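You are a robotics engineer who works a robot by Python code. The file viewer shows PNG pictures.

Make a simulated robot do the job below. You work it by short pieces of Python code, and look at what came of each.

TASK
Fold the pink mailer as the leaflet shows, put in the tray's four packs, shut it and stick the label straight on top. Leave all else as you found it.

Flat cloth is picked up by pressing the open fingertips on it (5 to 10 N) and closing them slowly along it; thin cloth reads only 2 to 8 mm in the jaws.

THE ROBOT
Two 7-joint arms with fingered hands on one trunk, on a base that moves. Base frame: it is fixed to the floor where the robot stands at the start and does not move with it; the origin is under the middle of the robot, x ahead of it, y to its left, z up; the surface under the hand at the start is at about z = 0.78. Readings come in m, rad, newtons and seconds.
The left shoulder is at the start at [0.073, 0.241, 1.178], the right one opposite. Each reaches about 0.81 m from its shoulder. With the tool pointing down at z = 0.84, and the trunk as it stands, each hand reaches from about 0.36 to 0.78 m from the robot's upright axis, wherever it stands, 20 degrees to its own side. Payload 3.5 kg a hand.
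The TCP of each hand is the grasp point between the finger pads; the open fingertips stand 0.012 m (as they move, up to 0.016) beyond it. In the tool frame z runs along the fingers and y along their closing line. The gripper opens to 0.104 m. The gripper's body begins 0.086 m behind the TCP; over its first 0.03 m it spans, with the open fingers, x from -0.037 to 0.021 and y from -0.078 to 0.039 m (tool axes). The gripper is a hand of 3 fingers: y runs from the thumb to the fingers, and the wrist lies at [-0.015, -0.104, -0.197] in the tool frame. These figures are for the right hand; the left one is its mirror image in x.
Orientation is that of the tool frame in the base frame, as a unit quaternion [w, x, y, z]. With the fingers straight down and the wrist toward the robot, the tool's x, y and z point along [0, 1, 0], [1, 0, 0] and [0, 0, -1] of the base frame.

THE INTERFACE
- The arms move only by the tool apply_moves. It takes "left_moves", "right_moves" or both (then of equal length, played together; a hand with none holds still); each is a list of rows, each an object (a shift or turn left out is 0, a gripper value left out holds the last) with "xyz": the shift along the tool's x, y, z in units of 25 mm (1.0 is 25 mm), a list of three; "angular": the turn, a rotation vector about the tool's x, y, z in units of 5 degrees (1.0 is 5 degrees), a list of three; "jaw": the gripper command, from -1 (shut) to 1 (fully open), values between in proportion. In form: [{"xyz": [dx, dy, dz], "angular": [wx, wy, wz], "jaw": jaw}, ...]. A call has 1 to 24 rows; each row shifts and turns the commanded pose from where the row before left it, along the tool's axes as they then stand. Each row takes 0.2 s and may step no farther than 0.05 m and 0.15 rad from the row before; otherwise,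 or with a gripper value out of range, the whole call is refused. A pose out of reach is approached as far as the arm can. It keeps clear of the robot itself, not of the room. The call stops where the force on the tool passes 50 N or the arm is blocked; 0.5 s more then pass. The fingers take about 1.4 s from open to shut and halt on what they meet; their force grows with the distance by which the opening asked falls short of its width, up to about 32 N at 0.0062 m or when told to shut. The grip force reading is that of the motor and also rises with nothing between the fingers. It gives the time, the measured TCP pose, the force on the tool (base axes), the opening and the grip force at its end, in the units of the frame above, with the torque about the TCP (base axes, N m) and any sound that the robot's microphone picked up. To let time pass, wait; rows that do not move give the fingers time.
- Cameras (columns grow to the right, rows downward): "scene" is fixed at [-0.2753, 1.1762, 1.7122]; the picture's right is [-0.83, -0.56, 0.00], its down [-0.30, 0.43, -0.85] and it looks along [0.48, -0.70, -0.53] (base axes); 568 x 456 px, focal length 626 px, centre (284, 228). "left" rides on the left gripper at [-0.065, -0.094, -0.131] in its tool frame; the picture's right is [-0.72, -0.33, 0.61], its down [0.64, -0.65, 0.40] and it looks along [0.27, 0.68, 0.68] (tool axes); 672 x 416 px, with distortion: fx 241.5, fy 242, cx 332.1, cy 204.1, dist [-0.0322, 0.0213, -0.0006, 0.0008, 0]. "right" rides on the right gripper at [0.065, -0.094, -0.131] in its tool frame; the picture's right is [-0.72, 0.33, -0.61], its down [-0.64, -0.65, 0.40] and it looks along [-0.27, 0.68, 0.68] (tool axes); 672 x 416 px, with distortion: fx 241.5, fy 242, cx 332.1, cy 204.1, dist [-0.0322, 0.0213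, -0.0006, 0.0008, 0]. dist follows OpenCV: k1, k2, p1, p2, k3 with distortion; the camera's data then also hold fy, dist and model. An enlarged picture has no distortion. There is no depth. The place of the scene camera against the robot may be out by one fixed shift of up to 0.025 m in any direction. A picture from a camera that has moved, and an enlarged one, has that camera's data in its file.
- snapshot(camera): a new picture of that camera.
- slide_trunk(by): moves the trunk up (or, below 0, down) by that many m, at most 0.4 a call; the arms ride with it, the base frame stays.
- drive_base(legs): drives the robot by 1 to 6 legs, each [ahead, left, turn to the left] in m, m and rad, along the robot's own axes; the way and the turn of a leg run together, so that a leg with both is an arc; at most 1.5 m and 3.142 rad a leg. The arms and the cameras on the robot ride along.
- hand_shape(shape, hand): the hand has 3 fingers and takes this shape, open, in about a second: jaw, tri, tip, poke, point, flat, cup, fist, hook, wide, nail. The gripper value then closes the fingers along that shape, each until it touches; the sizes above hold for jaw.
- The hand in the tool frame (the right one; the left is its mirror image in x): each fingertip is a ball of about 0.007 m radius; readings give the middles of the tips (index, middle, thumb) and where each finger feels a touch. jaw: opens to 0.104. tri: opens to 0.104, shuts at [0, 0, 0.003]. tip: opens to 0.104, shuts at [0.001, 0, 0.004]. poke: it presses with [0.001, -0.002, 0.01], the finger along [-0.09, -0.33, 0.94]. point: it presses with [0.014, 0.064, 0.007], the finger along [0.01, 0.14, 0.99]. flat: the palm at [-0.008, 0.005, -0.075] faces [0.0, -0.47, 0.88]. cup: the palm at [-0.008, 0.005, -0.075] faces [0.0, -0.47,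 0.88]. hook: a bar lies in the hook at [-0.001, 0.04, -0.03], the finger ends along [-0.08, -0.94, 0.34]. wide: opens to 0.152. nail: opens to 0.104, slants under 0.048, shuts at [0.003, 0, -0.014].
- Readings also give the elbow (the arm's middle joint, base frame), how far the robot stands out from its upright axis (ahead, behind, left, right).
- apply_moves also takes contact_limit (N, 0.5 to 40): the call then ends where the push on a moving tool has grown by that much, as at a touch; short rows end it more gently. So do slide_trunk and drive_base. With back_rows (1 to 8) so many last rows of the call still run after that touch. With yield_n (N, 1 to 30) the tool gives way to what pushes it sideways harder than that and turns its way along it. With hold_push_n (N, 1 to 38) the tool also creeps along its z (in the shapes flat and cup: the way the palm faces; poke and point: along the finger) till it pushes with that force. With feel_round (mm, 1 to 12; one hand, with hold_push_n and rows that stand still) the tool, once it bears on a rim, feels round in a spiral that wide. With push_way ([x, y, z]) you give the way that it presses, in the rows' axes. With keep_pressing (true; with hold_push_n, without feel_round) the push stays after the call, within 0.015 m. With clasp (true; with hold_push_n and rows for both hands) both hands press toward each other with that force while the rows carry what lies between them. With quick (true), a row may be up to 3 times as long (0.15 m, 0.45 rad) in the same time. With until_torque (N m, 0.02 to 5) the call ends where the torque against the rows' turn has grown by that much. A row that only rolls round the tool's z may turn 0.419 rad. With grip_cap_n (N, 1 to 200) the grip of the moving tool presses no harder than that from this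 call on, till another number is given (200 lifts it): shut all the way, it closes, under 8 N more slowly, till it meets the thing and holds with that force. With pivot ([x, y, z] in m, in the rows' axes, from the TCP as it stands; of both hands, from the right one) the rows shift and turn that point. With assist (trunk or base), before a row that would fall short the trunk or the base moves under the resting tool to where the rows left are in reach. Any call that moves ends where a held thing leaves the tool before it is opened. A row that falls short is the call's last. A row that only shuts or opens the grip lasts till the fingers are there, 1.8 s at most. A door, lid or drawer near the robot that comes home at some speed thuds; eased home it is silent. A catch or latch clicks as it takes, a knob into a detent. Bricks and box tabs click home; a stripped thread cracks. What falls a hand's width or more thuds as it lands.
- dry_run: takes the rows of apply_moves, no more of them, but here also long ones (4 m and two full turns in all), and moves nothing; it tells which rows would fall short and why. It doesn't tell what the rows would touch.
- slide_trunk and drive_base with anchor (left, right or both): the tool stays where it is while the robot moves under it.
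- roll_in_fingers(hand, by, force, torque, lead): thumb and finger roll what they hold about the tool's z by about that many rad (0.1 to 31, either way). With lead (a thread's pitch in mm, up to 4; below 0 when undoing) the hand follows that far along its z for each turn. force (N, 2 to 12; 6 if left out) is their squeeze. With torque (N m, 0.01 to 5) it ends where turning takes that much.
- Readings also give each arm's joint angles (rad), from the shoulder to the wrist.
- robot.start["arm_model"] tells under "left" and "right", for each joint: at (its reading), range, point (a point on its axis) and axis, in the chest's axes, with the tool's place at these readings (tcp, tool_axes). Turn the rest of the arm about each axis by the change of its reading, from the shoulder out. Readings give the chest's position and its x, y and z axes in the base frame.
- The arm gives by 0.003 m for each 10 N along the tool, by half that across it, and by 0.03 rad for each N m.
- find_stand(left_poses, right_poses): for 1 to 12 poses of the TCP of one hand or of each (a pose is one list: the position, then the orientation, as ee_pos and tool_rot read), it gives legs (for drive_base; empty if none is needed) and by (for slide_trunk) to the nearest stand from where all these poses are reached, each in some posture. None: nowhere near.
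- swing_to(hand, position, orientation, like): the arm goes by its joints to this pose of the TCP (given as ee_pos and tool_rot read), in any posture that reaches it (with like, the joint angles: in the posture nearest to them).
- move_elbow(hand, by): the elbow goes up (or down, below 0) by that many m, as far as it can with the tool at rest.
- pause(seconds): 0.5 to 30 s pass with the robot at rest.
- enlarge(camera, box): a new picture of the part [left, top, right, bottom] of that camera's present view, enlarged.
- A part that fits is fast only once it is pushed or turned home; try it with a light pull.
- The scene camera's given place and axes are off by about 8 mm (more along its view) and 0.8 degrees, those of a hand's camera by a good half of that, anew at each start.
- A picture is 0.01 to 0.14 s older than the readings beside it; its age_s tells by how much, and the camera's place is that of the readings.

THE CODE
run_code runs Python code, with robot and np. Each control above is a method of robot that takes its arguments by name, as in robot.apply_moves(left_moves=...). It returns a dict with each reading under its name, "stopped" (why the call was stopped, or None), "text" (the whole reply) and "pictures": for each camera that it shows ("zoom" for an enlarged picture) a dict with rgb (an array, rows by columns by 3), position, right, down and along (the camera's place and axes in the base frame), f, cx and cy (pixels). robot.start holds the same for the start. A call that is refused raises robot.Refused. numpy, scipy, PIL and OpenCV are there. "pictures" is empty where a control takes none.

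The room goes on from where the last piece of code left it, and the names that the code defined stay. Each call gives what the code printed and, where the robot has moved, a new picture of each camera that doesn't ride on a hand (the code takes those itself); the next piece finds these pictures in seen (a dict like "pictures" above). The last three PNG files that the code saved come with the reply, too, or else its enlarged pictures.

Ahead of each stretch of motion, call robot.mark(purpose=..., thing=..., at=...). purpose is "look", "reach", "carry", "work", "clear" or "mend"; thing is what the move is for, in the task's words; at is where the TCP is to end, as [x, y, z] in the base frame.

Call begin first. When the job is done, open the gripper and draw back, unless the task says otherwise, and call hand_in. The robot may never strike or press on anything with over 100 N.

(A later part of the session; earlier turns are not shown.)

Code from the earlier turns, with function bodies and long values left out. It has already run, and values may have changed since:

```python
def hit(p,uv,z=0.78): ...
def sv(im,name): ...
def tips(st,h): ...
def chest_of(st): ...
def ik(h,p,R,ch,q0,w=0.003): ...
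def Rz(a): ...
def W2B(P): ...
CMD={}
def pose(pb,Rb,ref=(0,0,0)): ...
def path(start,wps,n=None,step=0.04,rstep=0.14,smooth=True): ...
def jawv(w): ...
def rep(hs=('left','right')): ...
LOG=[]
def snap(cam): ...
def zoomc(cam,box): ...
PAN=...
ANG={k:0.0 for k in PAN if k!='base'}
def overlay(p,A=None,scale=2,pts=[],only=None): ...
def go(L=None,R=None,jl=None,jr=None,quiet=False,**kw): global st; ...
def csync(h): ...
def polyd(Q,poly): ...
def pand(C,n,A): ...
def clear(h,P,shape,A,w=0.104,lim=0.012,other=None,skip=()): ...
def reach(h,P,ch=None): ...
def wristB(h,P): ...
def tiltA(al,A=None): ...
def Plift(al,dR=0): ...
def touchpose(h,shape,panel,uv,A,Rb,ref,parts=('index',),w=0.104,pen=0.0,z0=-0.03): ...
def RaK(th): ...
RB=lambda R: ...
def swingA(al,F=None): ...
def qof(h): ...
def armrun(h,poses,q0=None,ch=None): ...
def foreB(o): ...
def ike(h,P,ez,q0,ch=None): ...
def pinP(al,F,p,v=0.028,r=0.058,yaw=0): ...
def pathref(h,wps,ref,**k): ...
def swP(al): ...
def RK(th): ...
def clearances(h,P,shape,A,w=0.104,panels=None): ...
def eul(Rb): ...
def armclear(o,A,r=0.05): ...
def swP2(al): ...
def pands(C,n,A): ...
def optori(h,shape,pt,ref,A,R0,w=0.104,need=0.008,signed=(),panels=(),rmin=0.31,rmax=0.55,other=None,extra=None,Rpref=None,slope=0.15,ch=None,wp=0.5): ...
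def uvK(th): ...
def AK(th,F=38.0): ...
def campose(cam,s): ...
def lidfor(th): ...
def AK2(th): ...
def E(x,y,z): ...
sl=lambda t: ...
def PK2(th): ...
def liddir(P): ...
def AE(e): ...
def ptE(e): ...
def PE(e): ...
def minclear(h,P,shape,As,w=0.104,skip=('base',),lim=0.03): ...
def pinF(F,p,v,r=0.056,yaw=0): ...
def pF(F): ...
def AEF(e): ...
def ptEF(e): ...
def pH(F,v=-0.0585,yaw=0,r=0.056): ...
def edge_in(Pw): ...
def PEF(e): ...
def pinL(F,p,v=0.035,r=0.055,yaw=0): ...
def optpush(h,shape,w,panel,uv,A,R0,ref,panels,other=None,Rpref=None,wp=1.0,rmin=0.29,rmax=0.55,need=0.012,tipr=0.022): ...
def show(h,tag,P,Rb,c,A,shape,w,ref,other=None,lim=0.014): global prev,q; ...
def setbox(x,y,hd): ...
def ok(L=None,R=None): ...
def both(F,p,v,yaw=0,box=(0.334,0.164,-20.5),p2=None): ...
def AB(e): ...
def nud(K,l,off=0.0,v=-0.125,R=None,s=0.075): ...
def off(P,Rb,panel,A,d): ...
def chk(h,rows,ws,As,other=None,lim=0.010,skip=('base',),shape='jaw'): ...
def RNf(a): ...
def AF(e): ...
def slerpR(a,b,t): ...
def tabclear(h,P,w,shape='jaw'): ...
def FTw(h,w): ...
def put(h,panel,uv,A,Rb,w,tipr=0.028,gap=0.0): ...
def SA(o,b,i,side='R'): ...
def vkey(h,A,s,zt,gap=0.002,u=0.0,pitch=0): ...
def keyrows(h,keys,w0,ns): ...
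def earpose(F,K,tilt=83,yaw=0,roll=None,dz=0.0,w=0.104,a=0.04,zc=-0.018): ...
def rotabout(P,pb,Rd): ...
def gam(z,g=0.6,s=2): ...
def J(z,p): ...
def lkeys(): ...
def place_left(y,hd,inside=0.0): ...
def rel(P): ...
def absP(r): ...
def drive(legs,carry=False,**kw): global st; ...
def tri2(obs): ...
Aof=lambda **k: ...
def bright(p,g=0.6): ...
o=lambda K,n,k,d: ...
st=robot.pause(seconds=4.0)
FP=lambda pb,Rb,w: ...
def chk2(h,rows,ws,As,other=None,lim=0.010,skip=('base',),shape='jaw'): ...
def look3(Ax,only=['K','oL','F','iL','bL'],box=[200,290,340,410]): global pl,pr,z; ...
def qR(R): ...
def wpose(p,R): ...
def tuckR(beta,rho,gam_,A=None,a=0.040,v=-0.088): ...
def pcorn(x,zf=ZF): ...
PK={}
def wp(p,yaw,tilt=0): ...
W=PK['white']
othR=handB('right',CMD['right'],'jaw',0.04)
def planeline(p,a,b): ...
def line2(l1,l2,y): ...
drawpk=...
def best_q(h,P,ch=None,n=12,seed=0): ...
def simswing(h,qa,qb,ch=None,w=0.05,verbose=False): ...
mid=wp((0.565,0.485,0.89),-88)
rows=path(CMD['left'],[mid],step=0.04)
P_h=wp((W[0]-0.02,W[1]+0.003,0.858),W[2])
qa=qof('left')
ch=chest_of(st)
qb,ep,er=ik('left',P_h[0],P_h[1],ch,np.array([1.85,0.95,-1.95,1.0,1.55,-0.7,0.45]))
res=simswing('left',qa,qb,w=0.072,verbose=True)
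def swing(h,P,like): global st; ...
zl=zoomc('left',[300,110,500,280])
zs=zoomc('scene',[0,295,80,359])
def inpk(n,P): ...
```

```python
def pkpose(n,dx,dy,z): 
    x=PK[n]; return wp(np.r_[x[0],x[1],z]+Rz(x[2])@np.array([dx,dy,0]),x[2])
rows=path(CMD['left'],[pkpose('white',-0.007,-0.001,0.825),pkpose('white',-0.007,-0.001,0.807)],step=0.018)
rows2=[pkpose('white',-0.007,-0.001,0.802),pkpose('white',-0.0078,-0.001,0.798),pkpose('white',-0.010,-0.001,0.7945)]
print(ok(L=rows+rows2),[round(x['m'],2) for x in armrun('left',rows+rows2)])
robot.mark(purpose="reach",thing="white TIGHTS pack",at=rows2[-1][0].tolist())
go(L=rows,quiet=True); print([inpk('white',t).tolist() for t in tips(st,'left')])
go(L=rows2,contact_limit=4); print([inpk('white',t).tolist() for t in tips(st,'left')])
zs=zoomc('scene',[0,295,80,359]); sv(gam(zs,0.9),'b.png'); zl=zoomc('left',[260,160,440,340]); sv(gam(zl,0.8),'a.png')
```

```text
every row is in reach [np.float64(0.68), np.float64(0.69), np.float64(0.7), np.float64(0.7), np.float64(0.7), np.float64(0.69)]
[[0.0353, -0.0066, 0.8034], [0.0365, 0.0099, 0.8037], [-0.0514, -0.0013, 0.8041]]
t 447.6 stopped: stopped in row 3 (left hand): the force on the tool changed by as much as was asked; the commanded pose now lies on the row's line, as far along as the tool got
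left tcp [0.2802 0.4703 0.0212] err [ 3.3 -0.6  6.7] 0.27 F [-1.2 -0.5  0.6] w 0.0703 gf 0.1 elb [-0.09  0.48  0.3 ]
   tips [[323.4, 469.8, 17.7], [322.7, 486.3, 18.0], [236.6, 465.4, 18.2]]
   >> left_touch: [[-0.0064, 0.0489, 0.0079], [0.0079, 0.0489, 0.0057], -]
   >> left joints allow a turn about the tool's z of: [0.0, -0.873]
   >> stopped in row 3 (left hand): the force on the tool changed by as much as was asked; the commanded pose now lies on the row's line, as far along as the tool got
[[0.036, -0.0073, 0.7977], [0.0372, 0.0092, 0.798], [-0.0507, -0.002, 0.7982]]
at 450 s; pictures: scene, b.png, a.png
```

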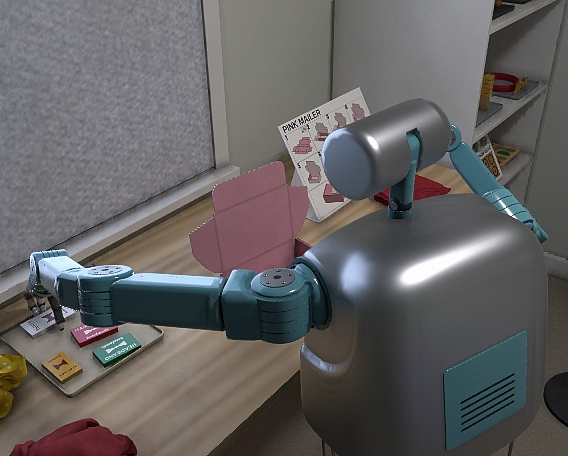

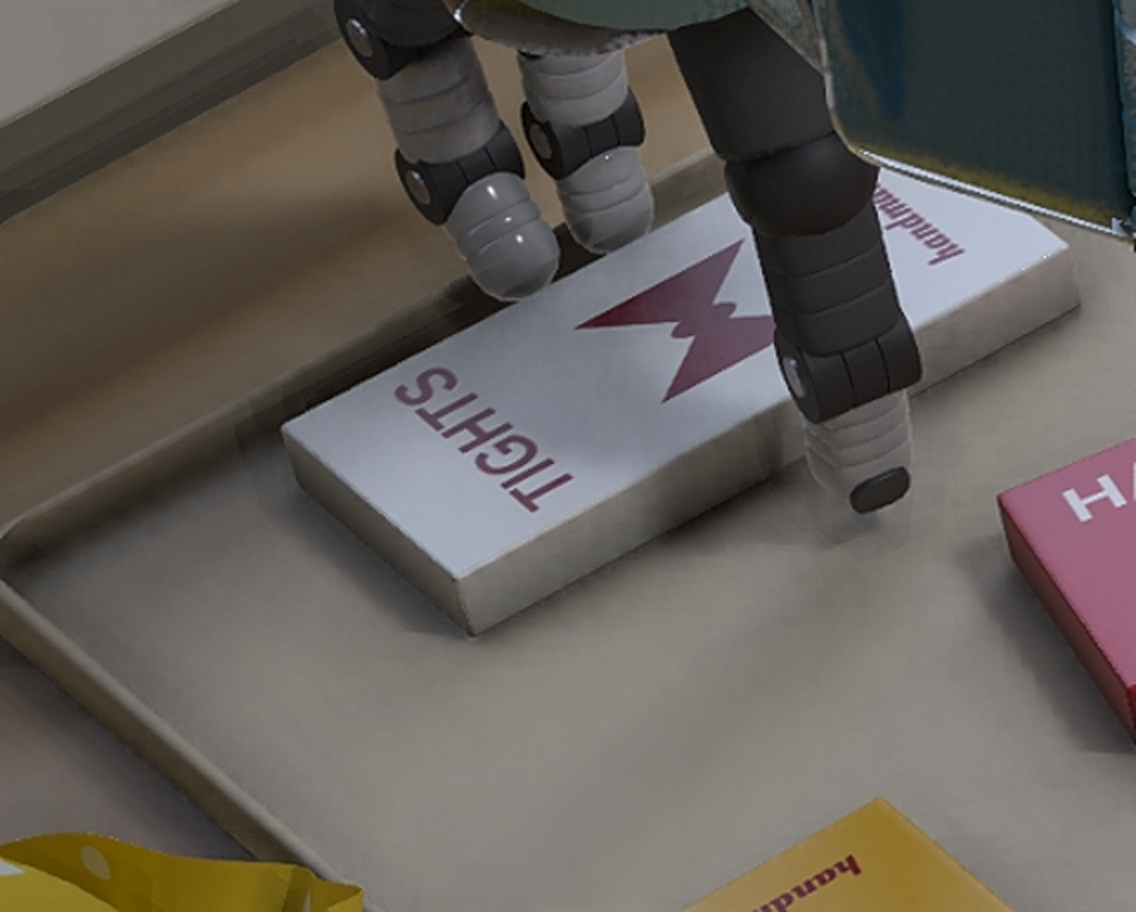

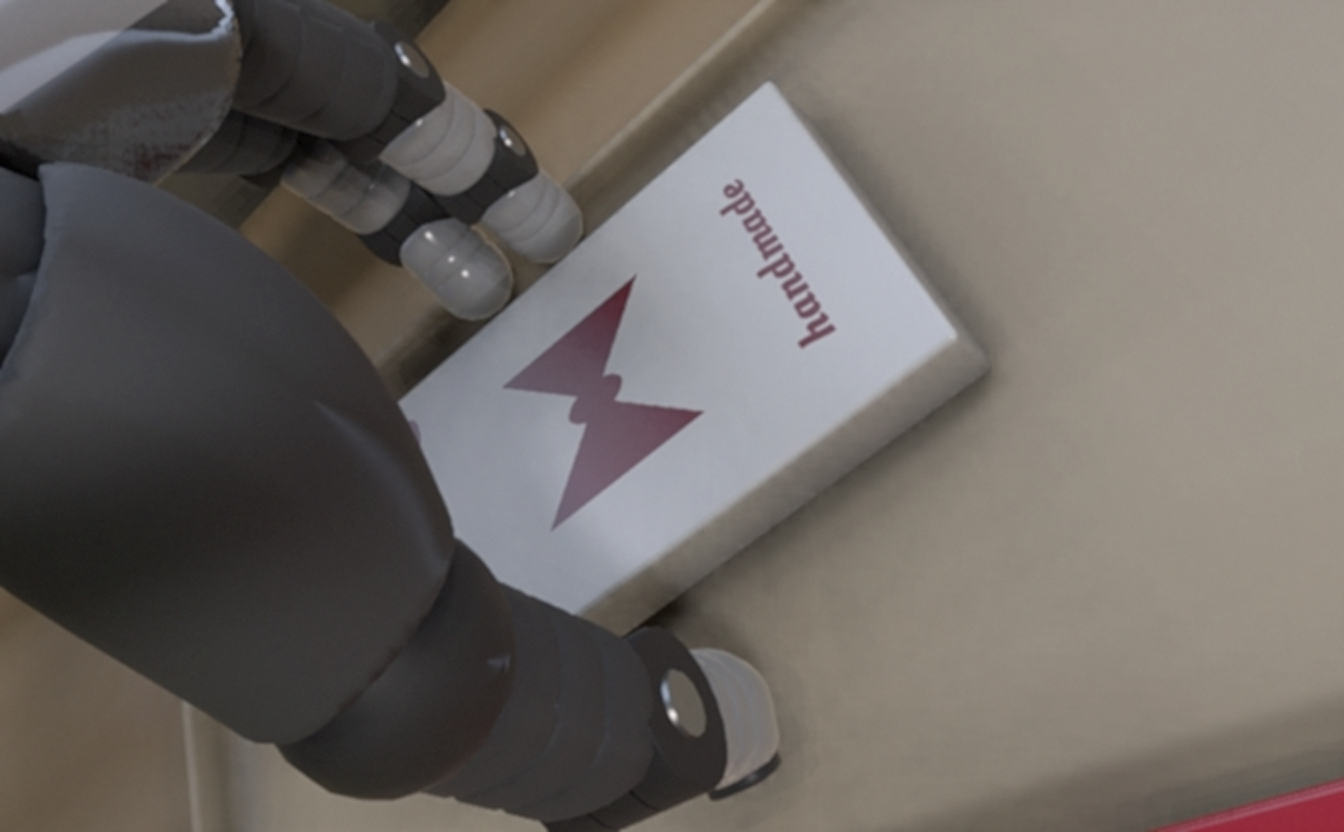

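```python
rows=[pkpose('white',-0.011,-0.001,0.7995),pkpose('white',-0.015,-0.001,0.797),pkpose('white',-0.018,-0.001,0.7955)]
go(L=rows,contact_limit=5); print([inpk('white',t).tolist() for t in tips(st,'left')])
if not st['stopped']:
    go(L=[CMD['left']],jl=-1,grip_cap_n=8); print([inpk('white',t).tolist() for t in tips(st,'left')])
zs=zoomc('scene',[0,295,80,359]); sv(gam(zs,0.9),'b.png'); zl=zoomc('left',[260,160,440,340]); sv(gam(zl,0.8),'a.png')
```

```text
t 450.4 stopped: None
left tcp [0.2692 0.471  0.0155] err [0.2 1.  0. ] 0.27 F [-0.9 -0.4  0.4] w 0.072 gf 0.2 elb [-0.1   0.49  0.3 ]
   tips [[312.4, 470.5, 12.0], [311.8, 486.3, 11.9], [225.6, 466.1, 12.5]]
   >> left joints allow a turn about the tool's z of: [0.0, -1.047]
[[0.0251, -0.0054, 0.792], [0.0263, 0.0104, 0.7919], [-0.0616, -0.0001, 0.7925]]
t 451.8 stopped: None
left tcp [0.2692 0.4707 0.0155] err [0.2 0.7 0. ] 0.14 F [ 0.6 -0.6 -0.9] w 0.0519 gf 7.9 elb [-0.1   0.49  0.3 ]
   tips [[302.9, 469.1, 11.4], [300.6, 485.5, 11.6], [235.7, 467.0, 11.9]]
   >> left_mean force: [0.28, 0.04, 0.3]
   >> left_touch: [[-0.0056, 0.0278, 0.0038], [0.0109, 0.0275, 0.0034], [0.0007, -0.028, 0.0028]]
   >> right_mean force: [-0.01, 0.04, 0.07]
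   >> left joints allow a turn about the tool's z of: [0.0, -1.047]
[[0.0156, -0.0057, 0.7914], [0.015, 0.0109, 0.7916], [-0.0514, -0.0003, 0.7919]]
at 452 s; pictures: scene, b.png, a.png
```

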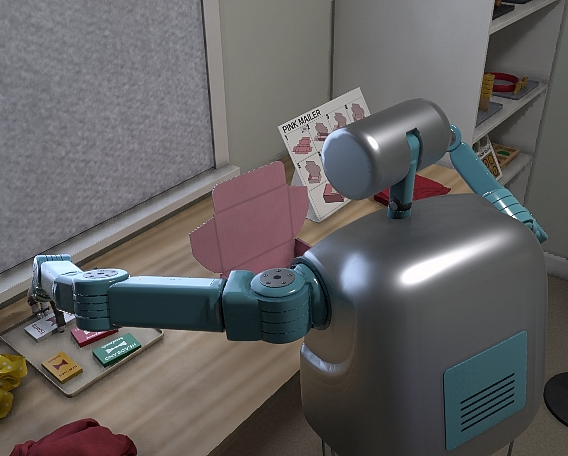

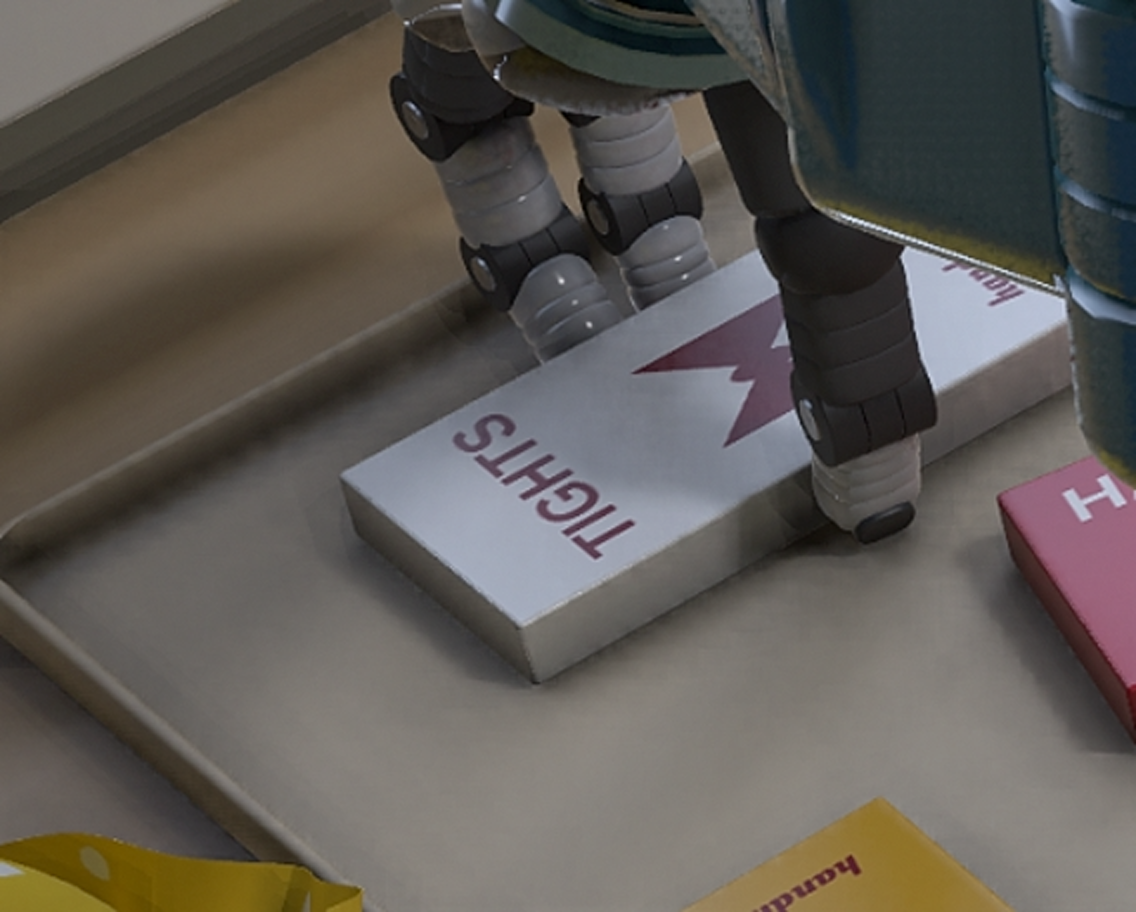

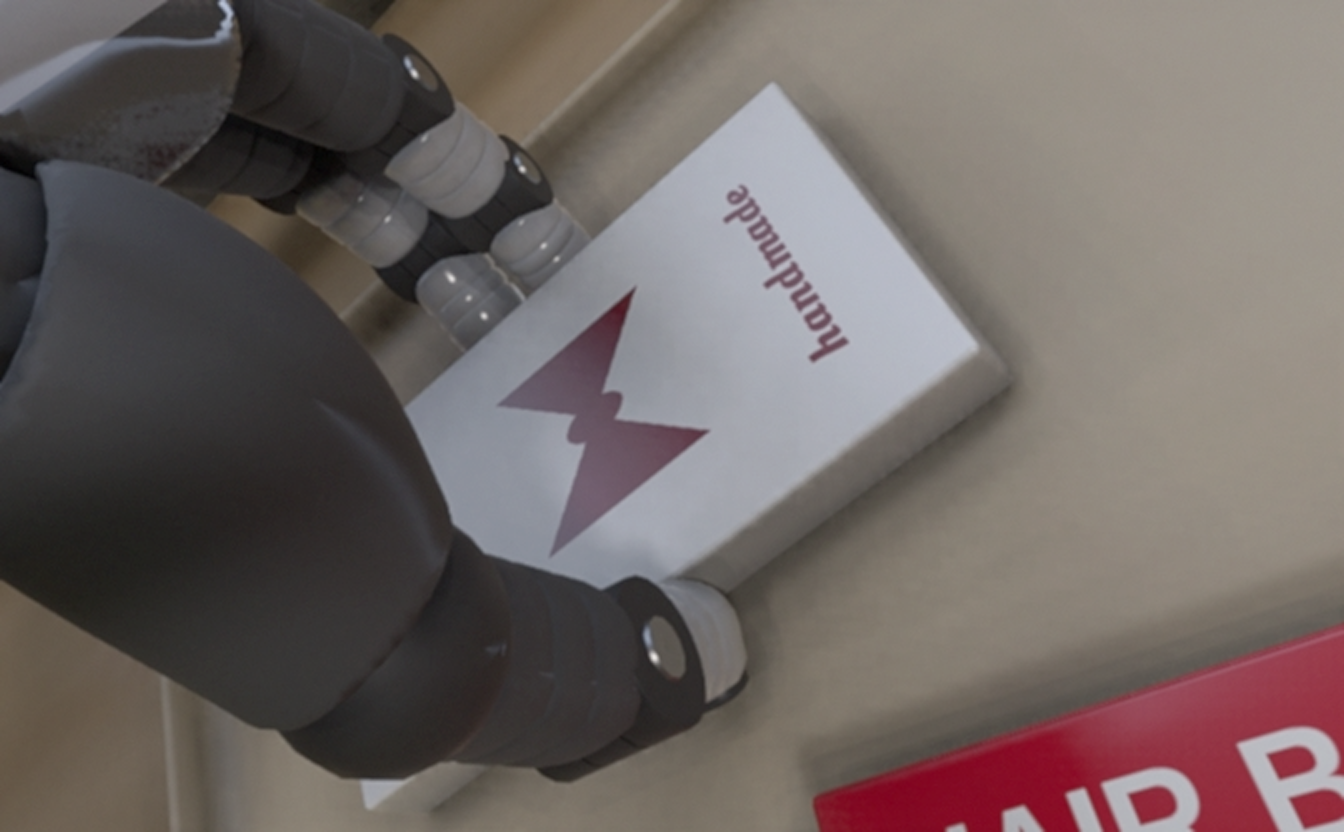

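```python
def carryplan(u,v,zt_,lift=0.03,w=0.052):
    c=CMD['left']; up=(c[0]+[0,0,0.012],c[1]); up2=(c[0]+[-0.005,-0.004,lift+0.012],c[1])
    w1=pose((0.065,0.29,0.105),E(0,0,-14)); w2=pose((0.015,0.18,0.108),E(0,0,-14)); w3=pose((0.006,0.08 if v<0.02 else 0.10,0.104),E(0,0,-8)); w4=pose((u-0.002,v,0.085),E(0,0,0)); w5=pose((u,v,zt_+0.012),E(0,0,0))
    return [up]+path(up,[up2,w1,w2,w3,w4],step=0.04)+path(w4,[w5],step=0.022)
def packclear(rows,n,dz):
    x=PK[n]; Q=np.array([[sy*x[4]/2,sx*x[3]/2,dz] for sx in(-1,0,1) for sy in(-1,-.5,0,.5,1)]); out=[]
    for P in rows:
        C=W2B(P[0]+Q@P[1].T); out.append(min((round(float(pand(C,m,ANG).min())*1000),m) for m in PAN if m!='base'))
    return out
rows=carryplan(0.015,-0.028,0.0155); print(len(rows))
o_=armrun('left',rows); print([(round(float(x['m']),2),x['j']+1) for x in o_]); print(np.round(o_[-1]['q'],2)); print([armclear(x,ANG) for x in o_][8::3])
chk2('left',rows[7:]+[pose((0.015,-0.028,0.0155),E(0,0,0))],[0.052]*30,[ANG],other=othR,lim=0.02)
print(packclear(rows,'white',0.0125)); print(ok(L=rows))
```

```text
20
[(0.7, 3), (0.69, 3), (0.68, 3), (0.68, 3), (0.68, 3), (0.66, 4), (0.51, 4), (0.38, 4), (0.28, 4), (0.22, 4), (0.18, 4), (0.18, 4), (0.23, 4), (0.31, 4), (0.43, 4), (0.43, 6), (0.41, 6), (0.43, 6), (0.46, 6), (0.49, 6)]
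[ 1.7   0.1  -1.83  1.71  0.82 -1.52  1.93]
[(0.187, 'dL'), (0.172, 'tuck'), (0.15, 'tuck'), (0.131, 'tuck')]
0 [0.083 0.306 0.101] [ -0.   0. -12.] 0.052 0.332 tab (90, 'middle') []
1 [0.059 0.276 0.105] [ -0.   0. -14.] 0.052 0.307 tab (94, 'middle') []
2 [0.042 0.24  0.106] [ -0.   0. -14.] 0.052 0.292 tab (95, 'middle') []
3 [0.026 0.204 0.107] [ -0.   0. -14.] 0.052 0.282 tab (96, 'middle') []
4 [0.014 0.167 0.107] [ -0.   0. -13.] 0.052 0.281 tab (96, 'middle') []
5 [0.01  0.128 0.106] [ -0.   0. -11.] 0.052 0.296 tab (95, 'middle') [(20, 'index', 'bL')]
6 [0.007 0.089 0.104] [-0.  0. -9.] 0.052 0.315 tab (93, 'middle') []
7 [0.008 0.05  0.099] [-0.  0. -6.] 0.052 0.344 tab (88, 'middle') []
8 [0.01  0.011 0.092] [-0.  0. -3.] 0.052 0.377 tab (81, 'middle') [(20, 'middle', 'lid')]
9 [ 0.013 -0.028  0.085] [-0.  0. -0.] 0.052 0.412 tab (74, 'middle') [(17, 'middle', 'lid')]
10 [ 0.014 -0.028  0.066] [-0.  0.  0.] 0.052 0.415 tab (55, 'middle') [(13, 'middle', 'lid'), (17, 'middle', 'K'), (18, 'index', 'lid'), (19, 'index', 'K')]
11 [ 0.014 -0.028  0.047] [-0.  0.  0.] 0.052 0.419 tab (36, 'middle') [(10, 'middle', 'lid'), (11, 'middle', 'K'), (15, 'index', 'K'), (15, 'index', 'lid')]
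12 [ 0.015 -0.028  0.027] [-0.  0.  0.] 0.052 0.424 tab (16, 'middle') [(8, 'middle', 'K'), (11, 'middle', 'lid'), (13, 'index', 'K'), (16, 'index', 'lid')]
13 [ 0.015 -0.028  0.015] [-0.  0.  0.] 0.052 0.427 tab (4, 'middle') [(7, 'middle', 'K'), (12, 'index', 'K'), (15, 'middle', 'lid'), (19, 'index', 'lid')]
[(301, 'dL'), (276, 'dL'), (240, 'dL'), (205, 'dL'), (174, 'dL'), (146, 'dL'), (116, 'dL'), (87, 'dL'), (65, 'dL'), (50, 'dL'), (29, 'bL'), (20, 'bL'), (18, 'bL'), (16, 'bL'), (14, 'bL'), (41, 'K'), (31, 'iR'), (31, 'iR'), (32, 'iR'), (32, 'iR')]
every row is in reach
at 452 s; pictures: scene
```

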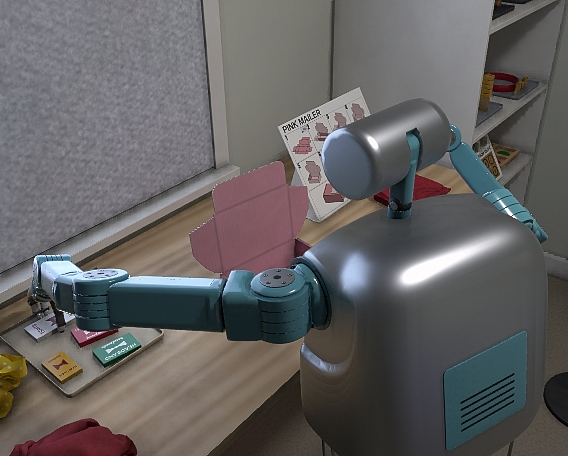

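```python
rows=carryplan(0.011,-0.028,0.0155); Pend=pose((0.011,-0.028,0.0150),E(0,0,0))
robot.mark(purpose="carry",thing="white TIGHTS pack",at=Pend[0].tolist())
go(L=rows[:17]); print(qof('left'))
pr=snap('right'); zr=zoomc('right',[110,140,380,416]); sv(overlay(bright(zr),ANG,only=['K','oL','F','lid','oR','iL']),'a.png')
pl=snap('left'); sv(overlay(bright(pl),ANG,only=['K','oL','F','lid','oR','iR']),'b.png')
```

```text
t 455.8 stopped: None
left tcp [ 0.0105 -0.0276  0.0852] err [1.5 0.4 0.2] 0.18 F [0.5 0.2 0.1] w 0.0508 gf 8.0 elb [-0.04  0.26  0.34]
   tips [[42.8, -33.6, 81.1], [43.3, -16.4, 81.2], [-23.2, -27.6, 81.8]]
   >> left_touch: [[-0.0062, 0.0278, 0.004], [0.0109, 0.0282, 0.0036], [-0.0008, -0.0292, 0.0032]]
   >> left joints allow a turn about the tool's z of: [3.142, -1.745]
[ 1.817  0.112 -1.766  1.784  0.948 -1.583  1.915]
at 456 s; pictures: scene, a.png, b.png
```

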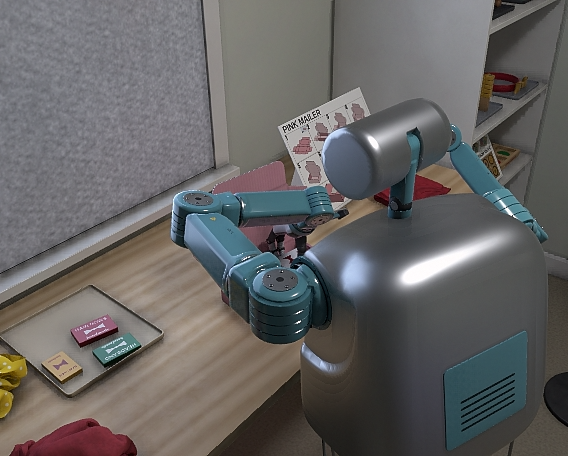

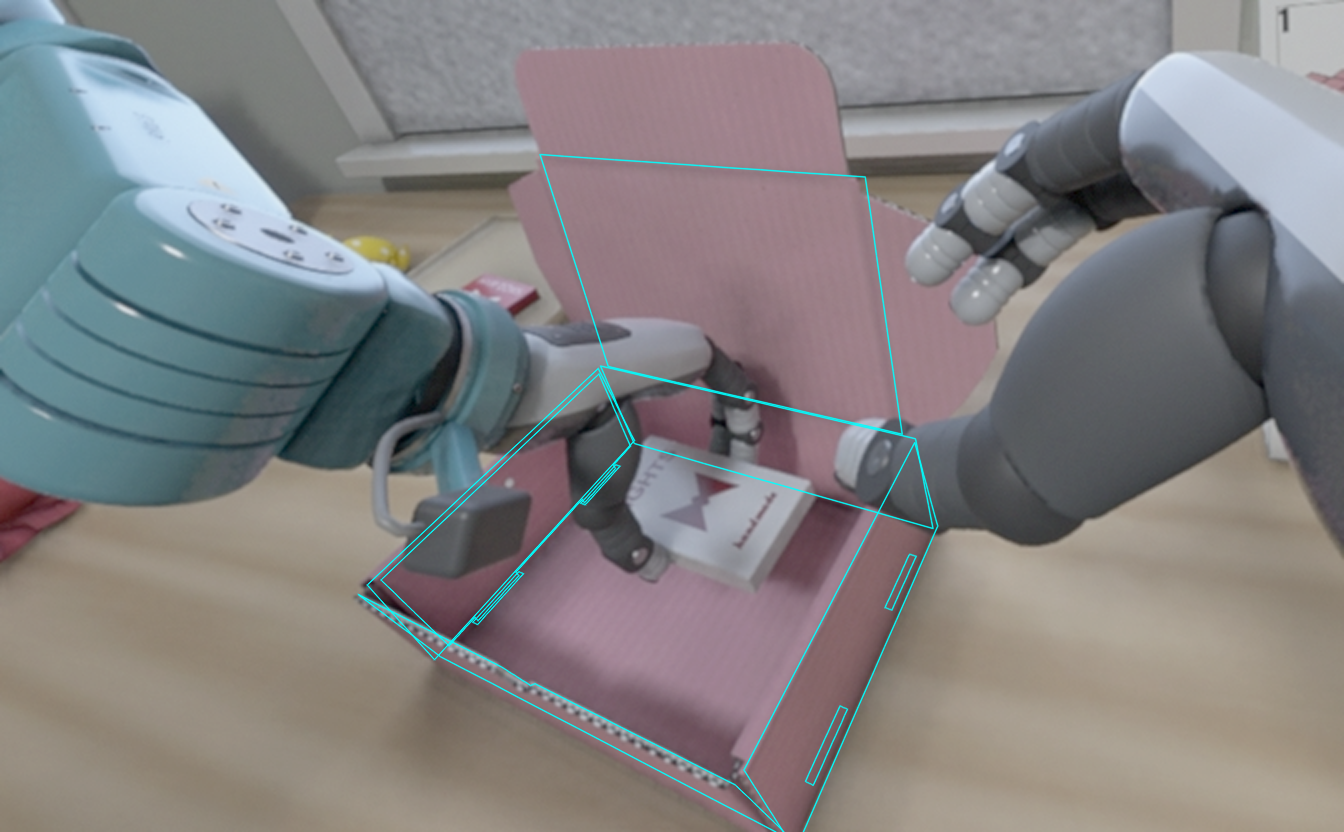

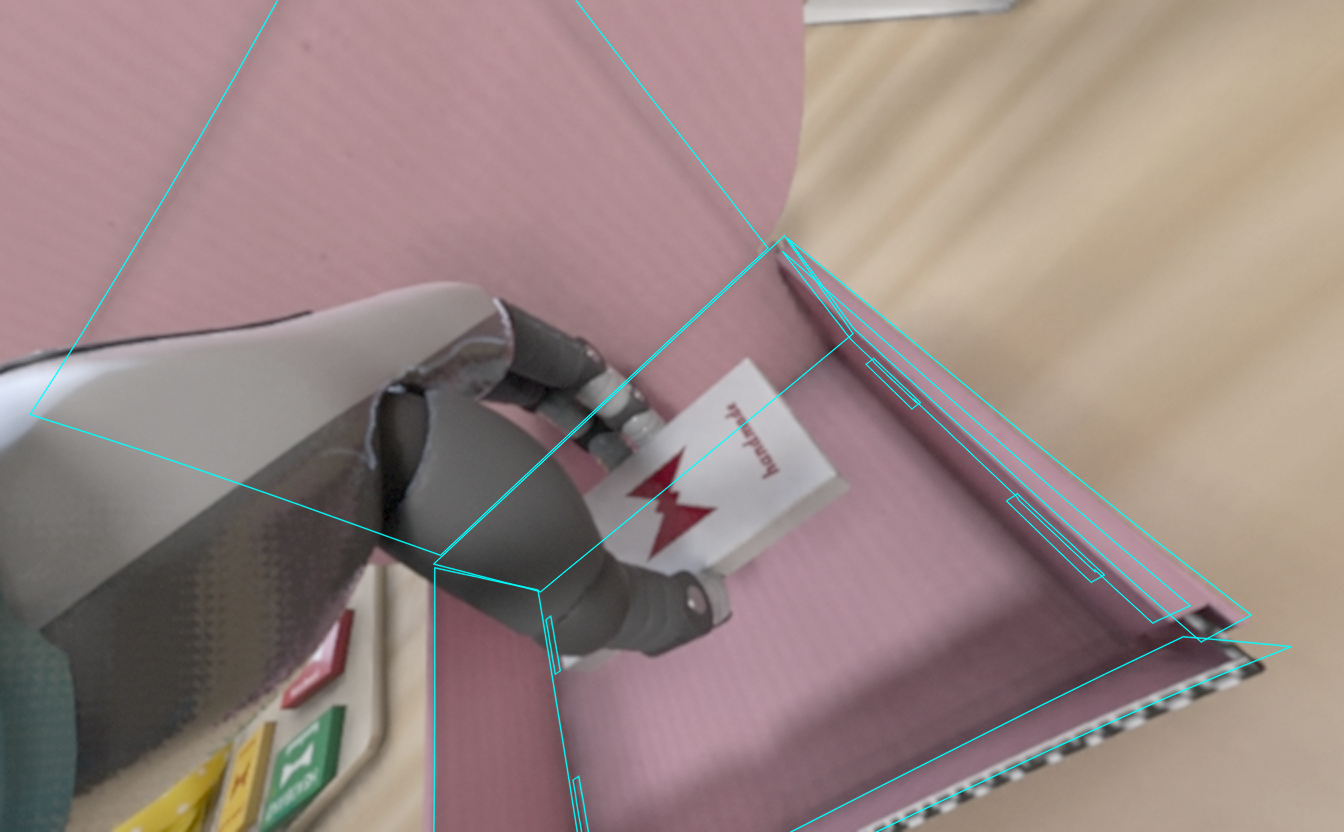

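```python
def setdown(u,v,zt_,wopen,Rb=None,lim=3):
    Rb=E(0,0,0) if Rb is None else Rb
    r1=path(CMD['left'],[pose((u,v,zt_+0.007),Rb)],step=0.024)
    go(L=r1,quiet=True)
    if st['stopped']: return False
    go(L=[pose((u,v,zt_+0.003),Rb),pose((u,v,zt_-0.0005),Rb)],contact_limit=lim)
    go(L=[CMD['left']],jl=jawv(wopen),quiet=True); print('open',st['left_gripper_width'],st['stopped'],st.get('left_touch'),[l for l in st['text'].split('\n') if 'heard' in l])
    return st['left_gripper_width']>wopen-0.005
def backplan(Pt):
    c=CMD['left']; b=W2B(c[0])
    w0=pose((b[0]-0.002,b[1],0.075),E(0,0,0)); w1=pose((0.002,max(0.06,b[1]+0.04),0.104),E(0,0,-8)); w2=pose((0.012,0.18,0.106),E(0,0,-14)); w3=pose((0.055,0.29,0.10),E(0,0,-12))
    return path(c,[w0],step=0.025)+path(w0,[w1,w2,w3,Pt],step=0.04)
okk=setdown(0.011,-0.028,0.0150,0.066)
PK['red'][0]+=0.001; PK['green'][0]+=0.001; PK['yellow'][0]+=0.001
Ph=pkpose('red',0.003,-0.001,0.83)
rows=backplan(Ph); o_=armrun('left',rows); print(len(rows),min((round(float(x['m']),2),x['j']+1) for x in o_))
bad=[x for P in rows[2:] for x in clear('left',P,'jaw',ANG,w=0.072,lim=0.004,other=othR) if x[2] not in('base','table')]; print(bad,ok(L=rows))
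if okk and not bad:
    robot.mark(purpose="reach",thing="red HAIR BOWS pack",at=pkpose('red',0.003,-0.001,0.7955)[0].tolist())
    go(L=rows,jl=[jawv(0.066)]*5+[jawv(0.072)])
    pl=snap('left'); sv(drawpk(pl,['red','green','yellow']),'a.png')
    zt=zoomc('scene',[0,275,170,411]); sv(drawpk(zt,['red','green','yellow']),'b.png')
    zr=zoomc('right',[110,140,380,416]); sv(overlay(bright(zr),ANG,only=['K','oL','F','lid','oR','iL']),'c.png')
```

```text
t 457.6 stopped: None
left tcp [ 0.0109 -0.0272  0.0151] err [-0.1  0.8  0.6] 0.14 F [-0.9  0.4  1.3] w 0.0507 gf 7.8 elb [-0.05  0.25  0.3 ]
   tips [[43.2, -33.3, 11.1], [43.7, -16.1, 11.1], [-22.8, -27.1, 11.6]]
   >> left_touch: [[-0.0059, 0.0276, 0.0053], [0.0105, 0.0278, 0.0035], [0.0005, -0.0279, 0.0036]]
   >> left joints allow a turn about the tool's z of: [1.222, -1.571]
open 0.0678 None [None, [0.0076, 0.0429, 0.0122], None] []
16 (0.16, 4)
[] every row is in reach
t 462.9 stopped: None
left tcp [0.182  0.4099 0.0497] err [ 1.2  0.1 -0.3] 0.12 F [-0.6  1.2 -0.7] w 0.0718 gf 0.0 elb [-0.16  0.55  0.33]
   tips [[224.1, 400.3, 45.1], [226.1, 417.0, 46.3], [137.8, 413.2, 46.7]]
   >> left joints allow a turn about the tool's z of: [1.396, -2.269]
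at 463 s; pictures: scene, a.png, b.png, c.png
```

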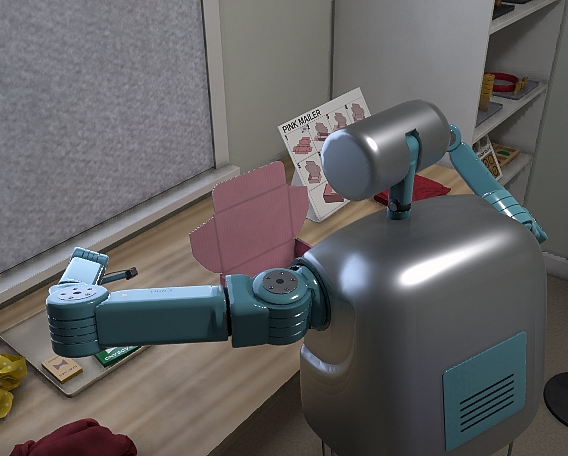

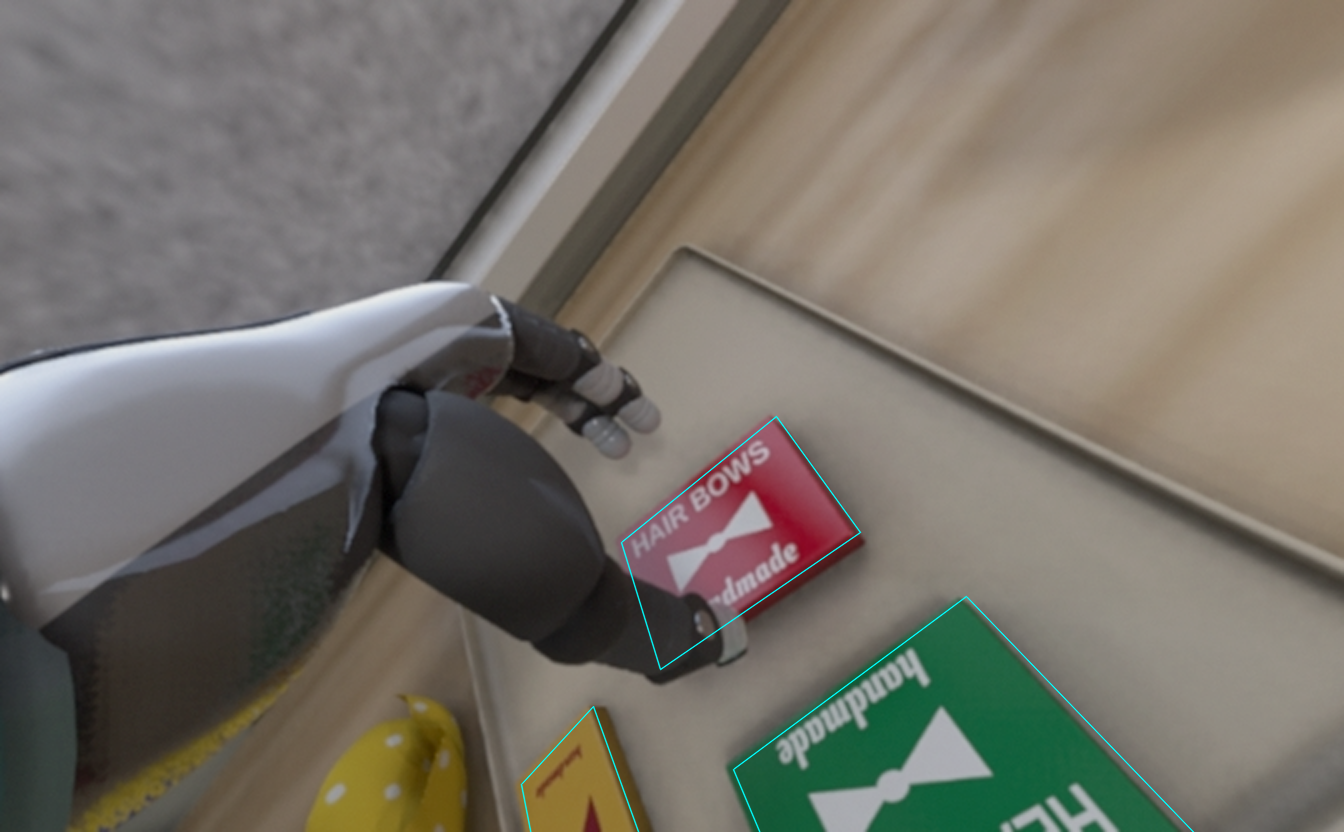

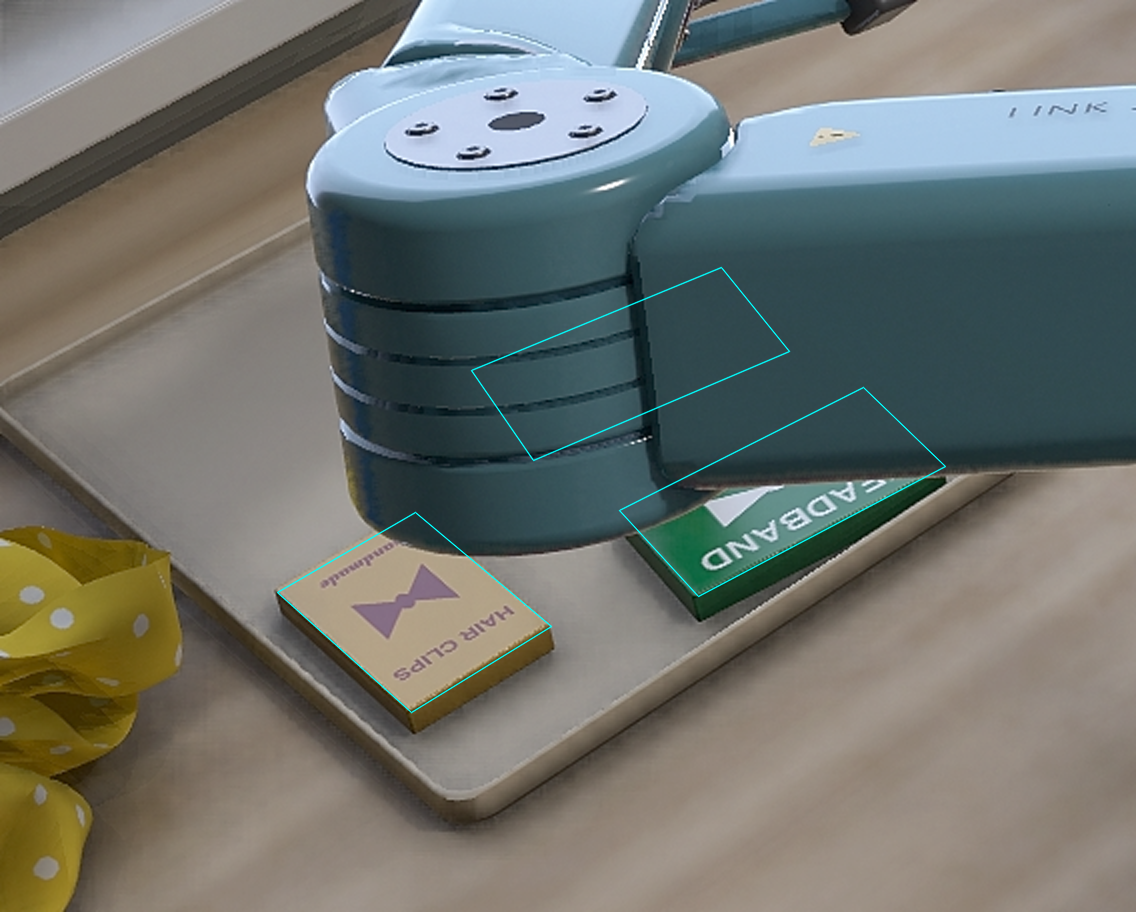

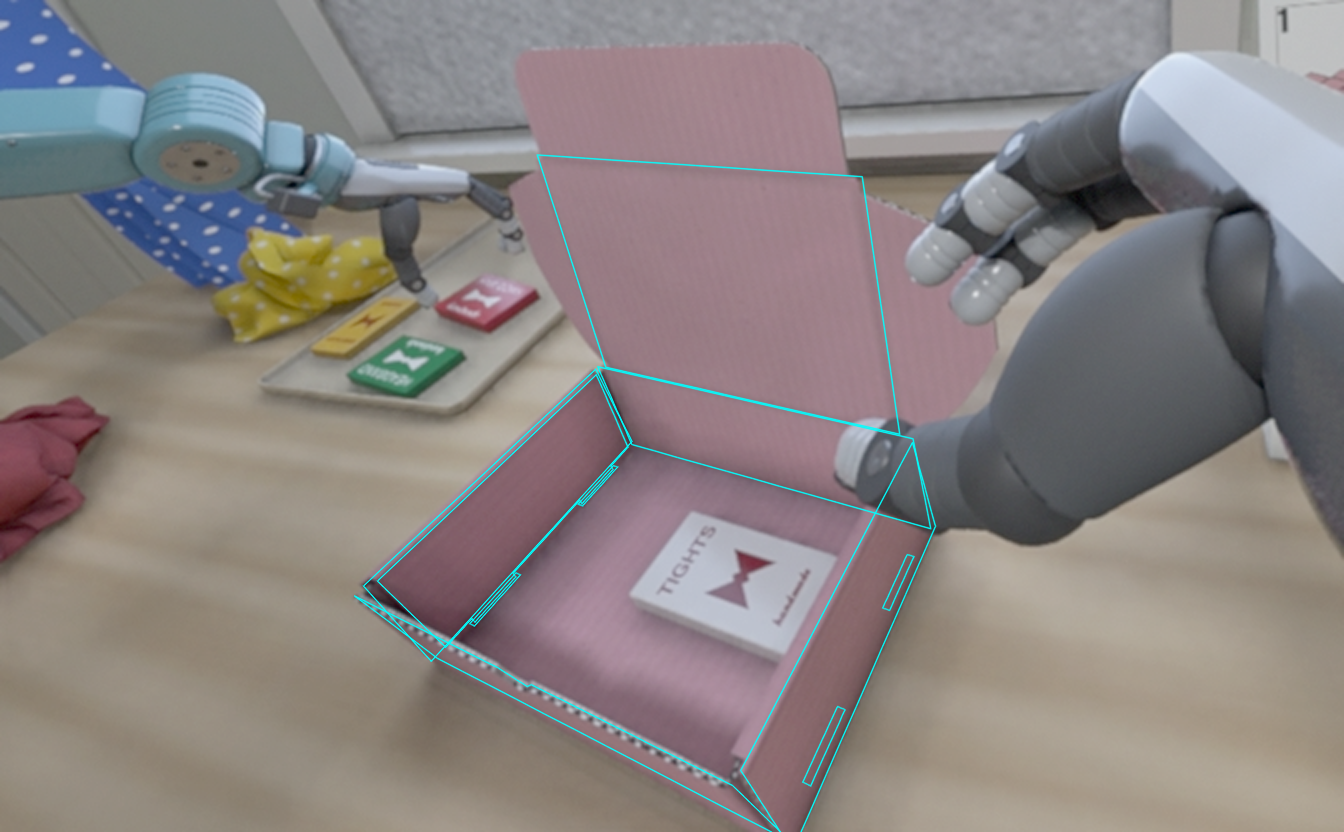

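```python
def grab(n,dx,zg=0.7957,dy=-0.001):
    r1=path(CMD['left'],[pkpose(n,dx,dy,0.803)],step=0.016); go(L=r1,quiet=True)
    go(L=[pkpose(n,dx,dy,0.799),pkpose(n,dx,dy,zg)],contact_limit=4,quiet=True); print('z',st['left_ee_pos'][2],st.get('left_touch'))
    if st['stopped']: return False
    go(L=[CMD['left']],jl=-1,grip_cap_n=8); return st['left_finger_force']>5 and st['left_gripper_width']>0.04
if grab('red',0.001):
    rows=carryplan(0.011,-0.026,0.0268); o_=armrun('left',rows); print(len(rows),min((round(float(x['m']),2),x['j']+1) for x in o_),min(packclear(rows,'red',0.0128)),ok(L=rows))
    robot.mark(purpose="carry",thing="red HAIR BOWS pack",at=pose((0.011,-0.026,0.0268),E(0,0,0))[0].tolist())
    go(L=rows)
    zr=zoomc('right',[110,140,380,416]); sv(overlay(bright(zr),ANG,only=['K','oL','F','lid','oR','iL']),'a.png')
    pl=snap('left'); sv(gam(pl),'b.png')
```

```text
z 0.7952 None
t 466.4 stopped: None
left tcp [0.179  0.4106 0.0151] err [ 0.1  0.6 -0.6] 0.12 F [0.1 0.1 0.3] w 0.053 gf 7.9 elb [-0.16  0.54  0.32]
   tips [[211.0, 401.1, 10.9], [212.4, 418.7, 11.4], [143.7, 413.8, 12.5]]
   >> left_mean force: [-0.11, -0.13, -0.02]
   >> left_touch: [[-0.0058, 0.0275, 0.0042], [0.0115, 0.0282, 0.0043], [0.0001, -0.0292, 0.0031]]
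   >> right_mean force: [-0.12, 0.06, 0.14]
   >> left joints allow a turn about the tool's z of: [0.175, -2.094]
18 (0.17, 4) (16, 'bL') every row is in reach
t 470.5 stopped: None
left tcp [ 0.0115 -0.0271  0.0382] err [ 0.5 -1.1 -0.6] 0.16 F [ 0.   0.  -0.7] w 0.0522 gf 8.3 elb [-0.05  0.26  0.31]
   tips [[42.8, -32.7, 35.1], [44.1, -16.1, 34.6], [-23.9, -26.9, 35.6]]
   >> left_touch: [[-0.0061, 0.0285, 0.0027], [0.0109, 0.028, 0.0041], [0.0001, -0.0304, 0.0031]]
   >> left joints allow a turn about the tool's z of: [1.222, -1.571]
at 471 s; pictures: scene, a.png, b.png
```

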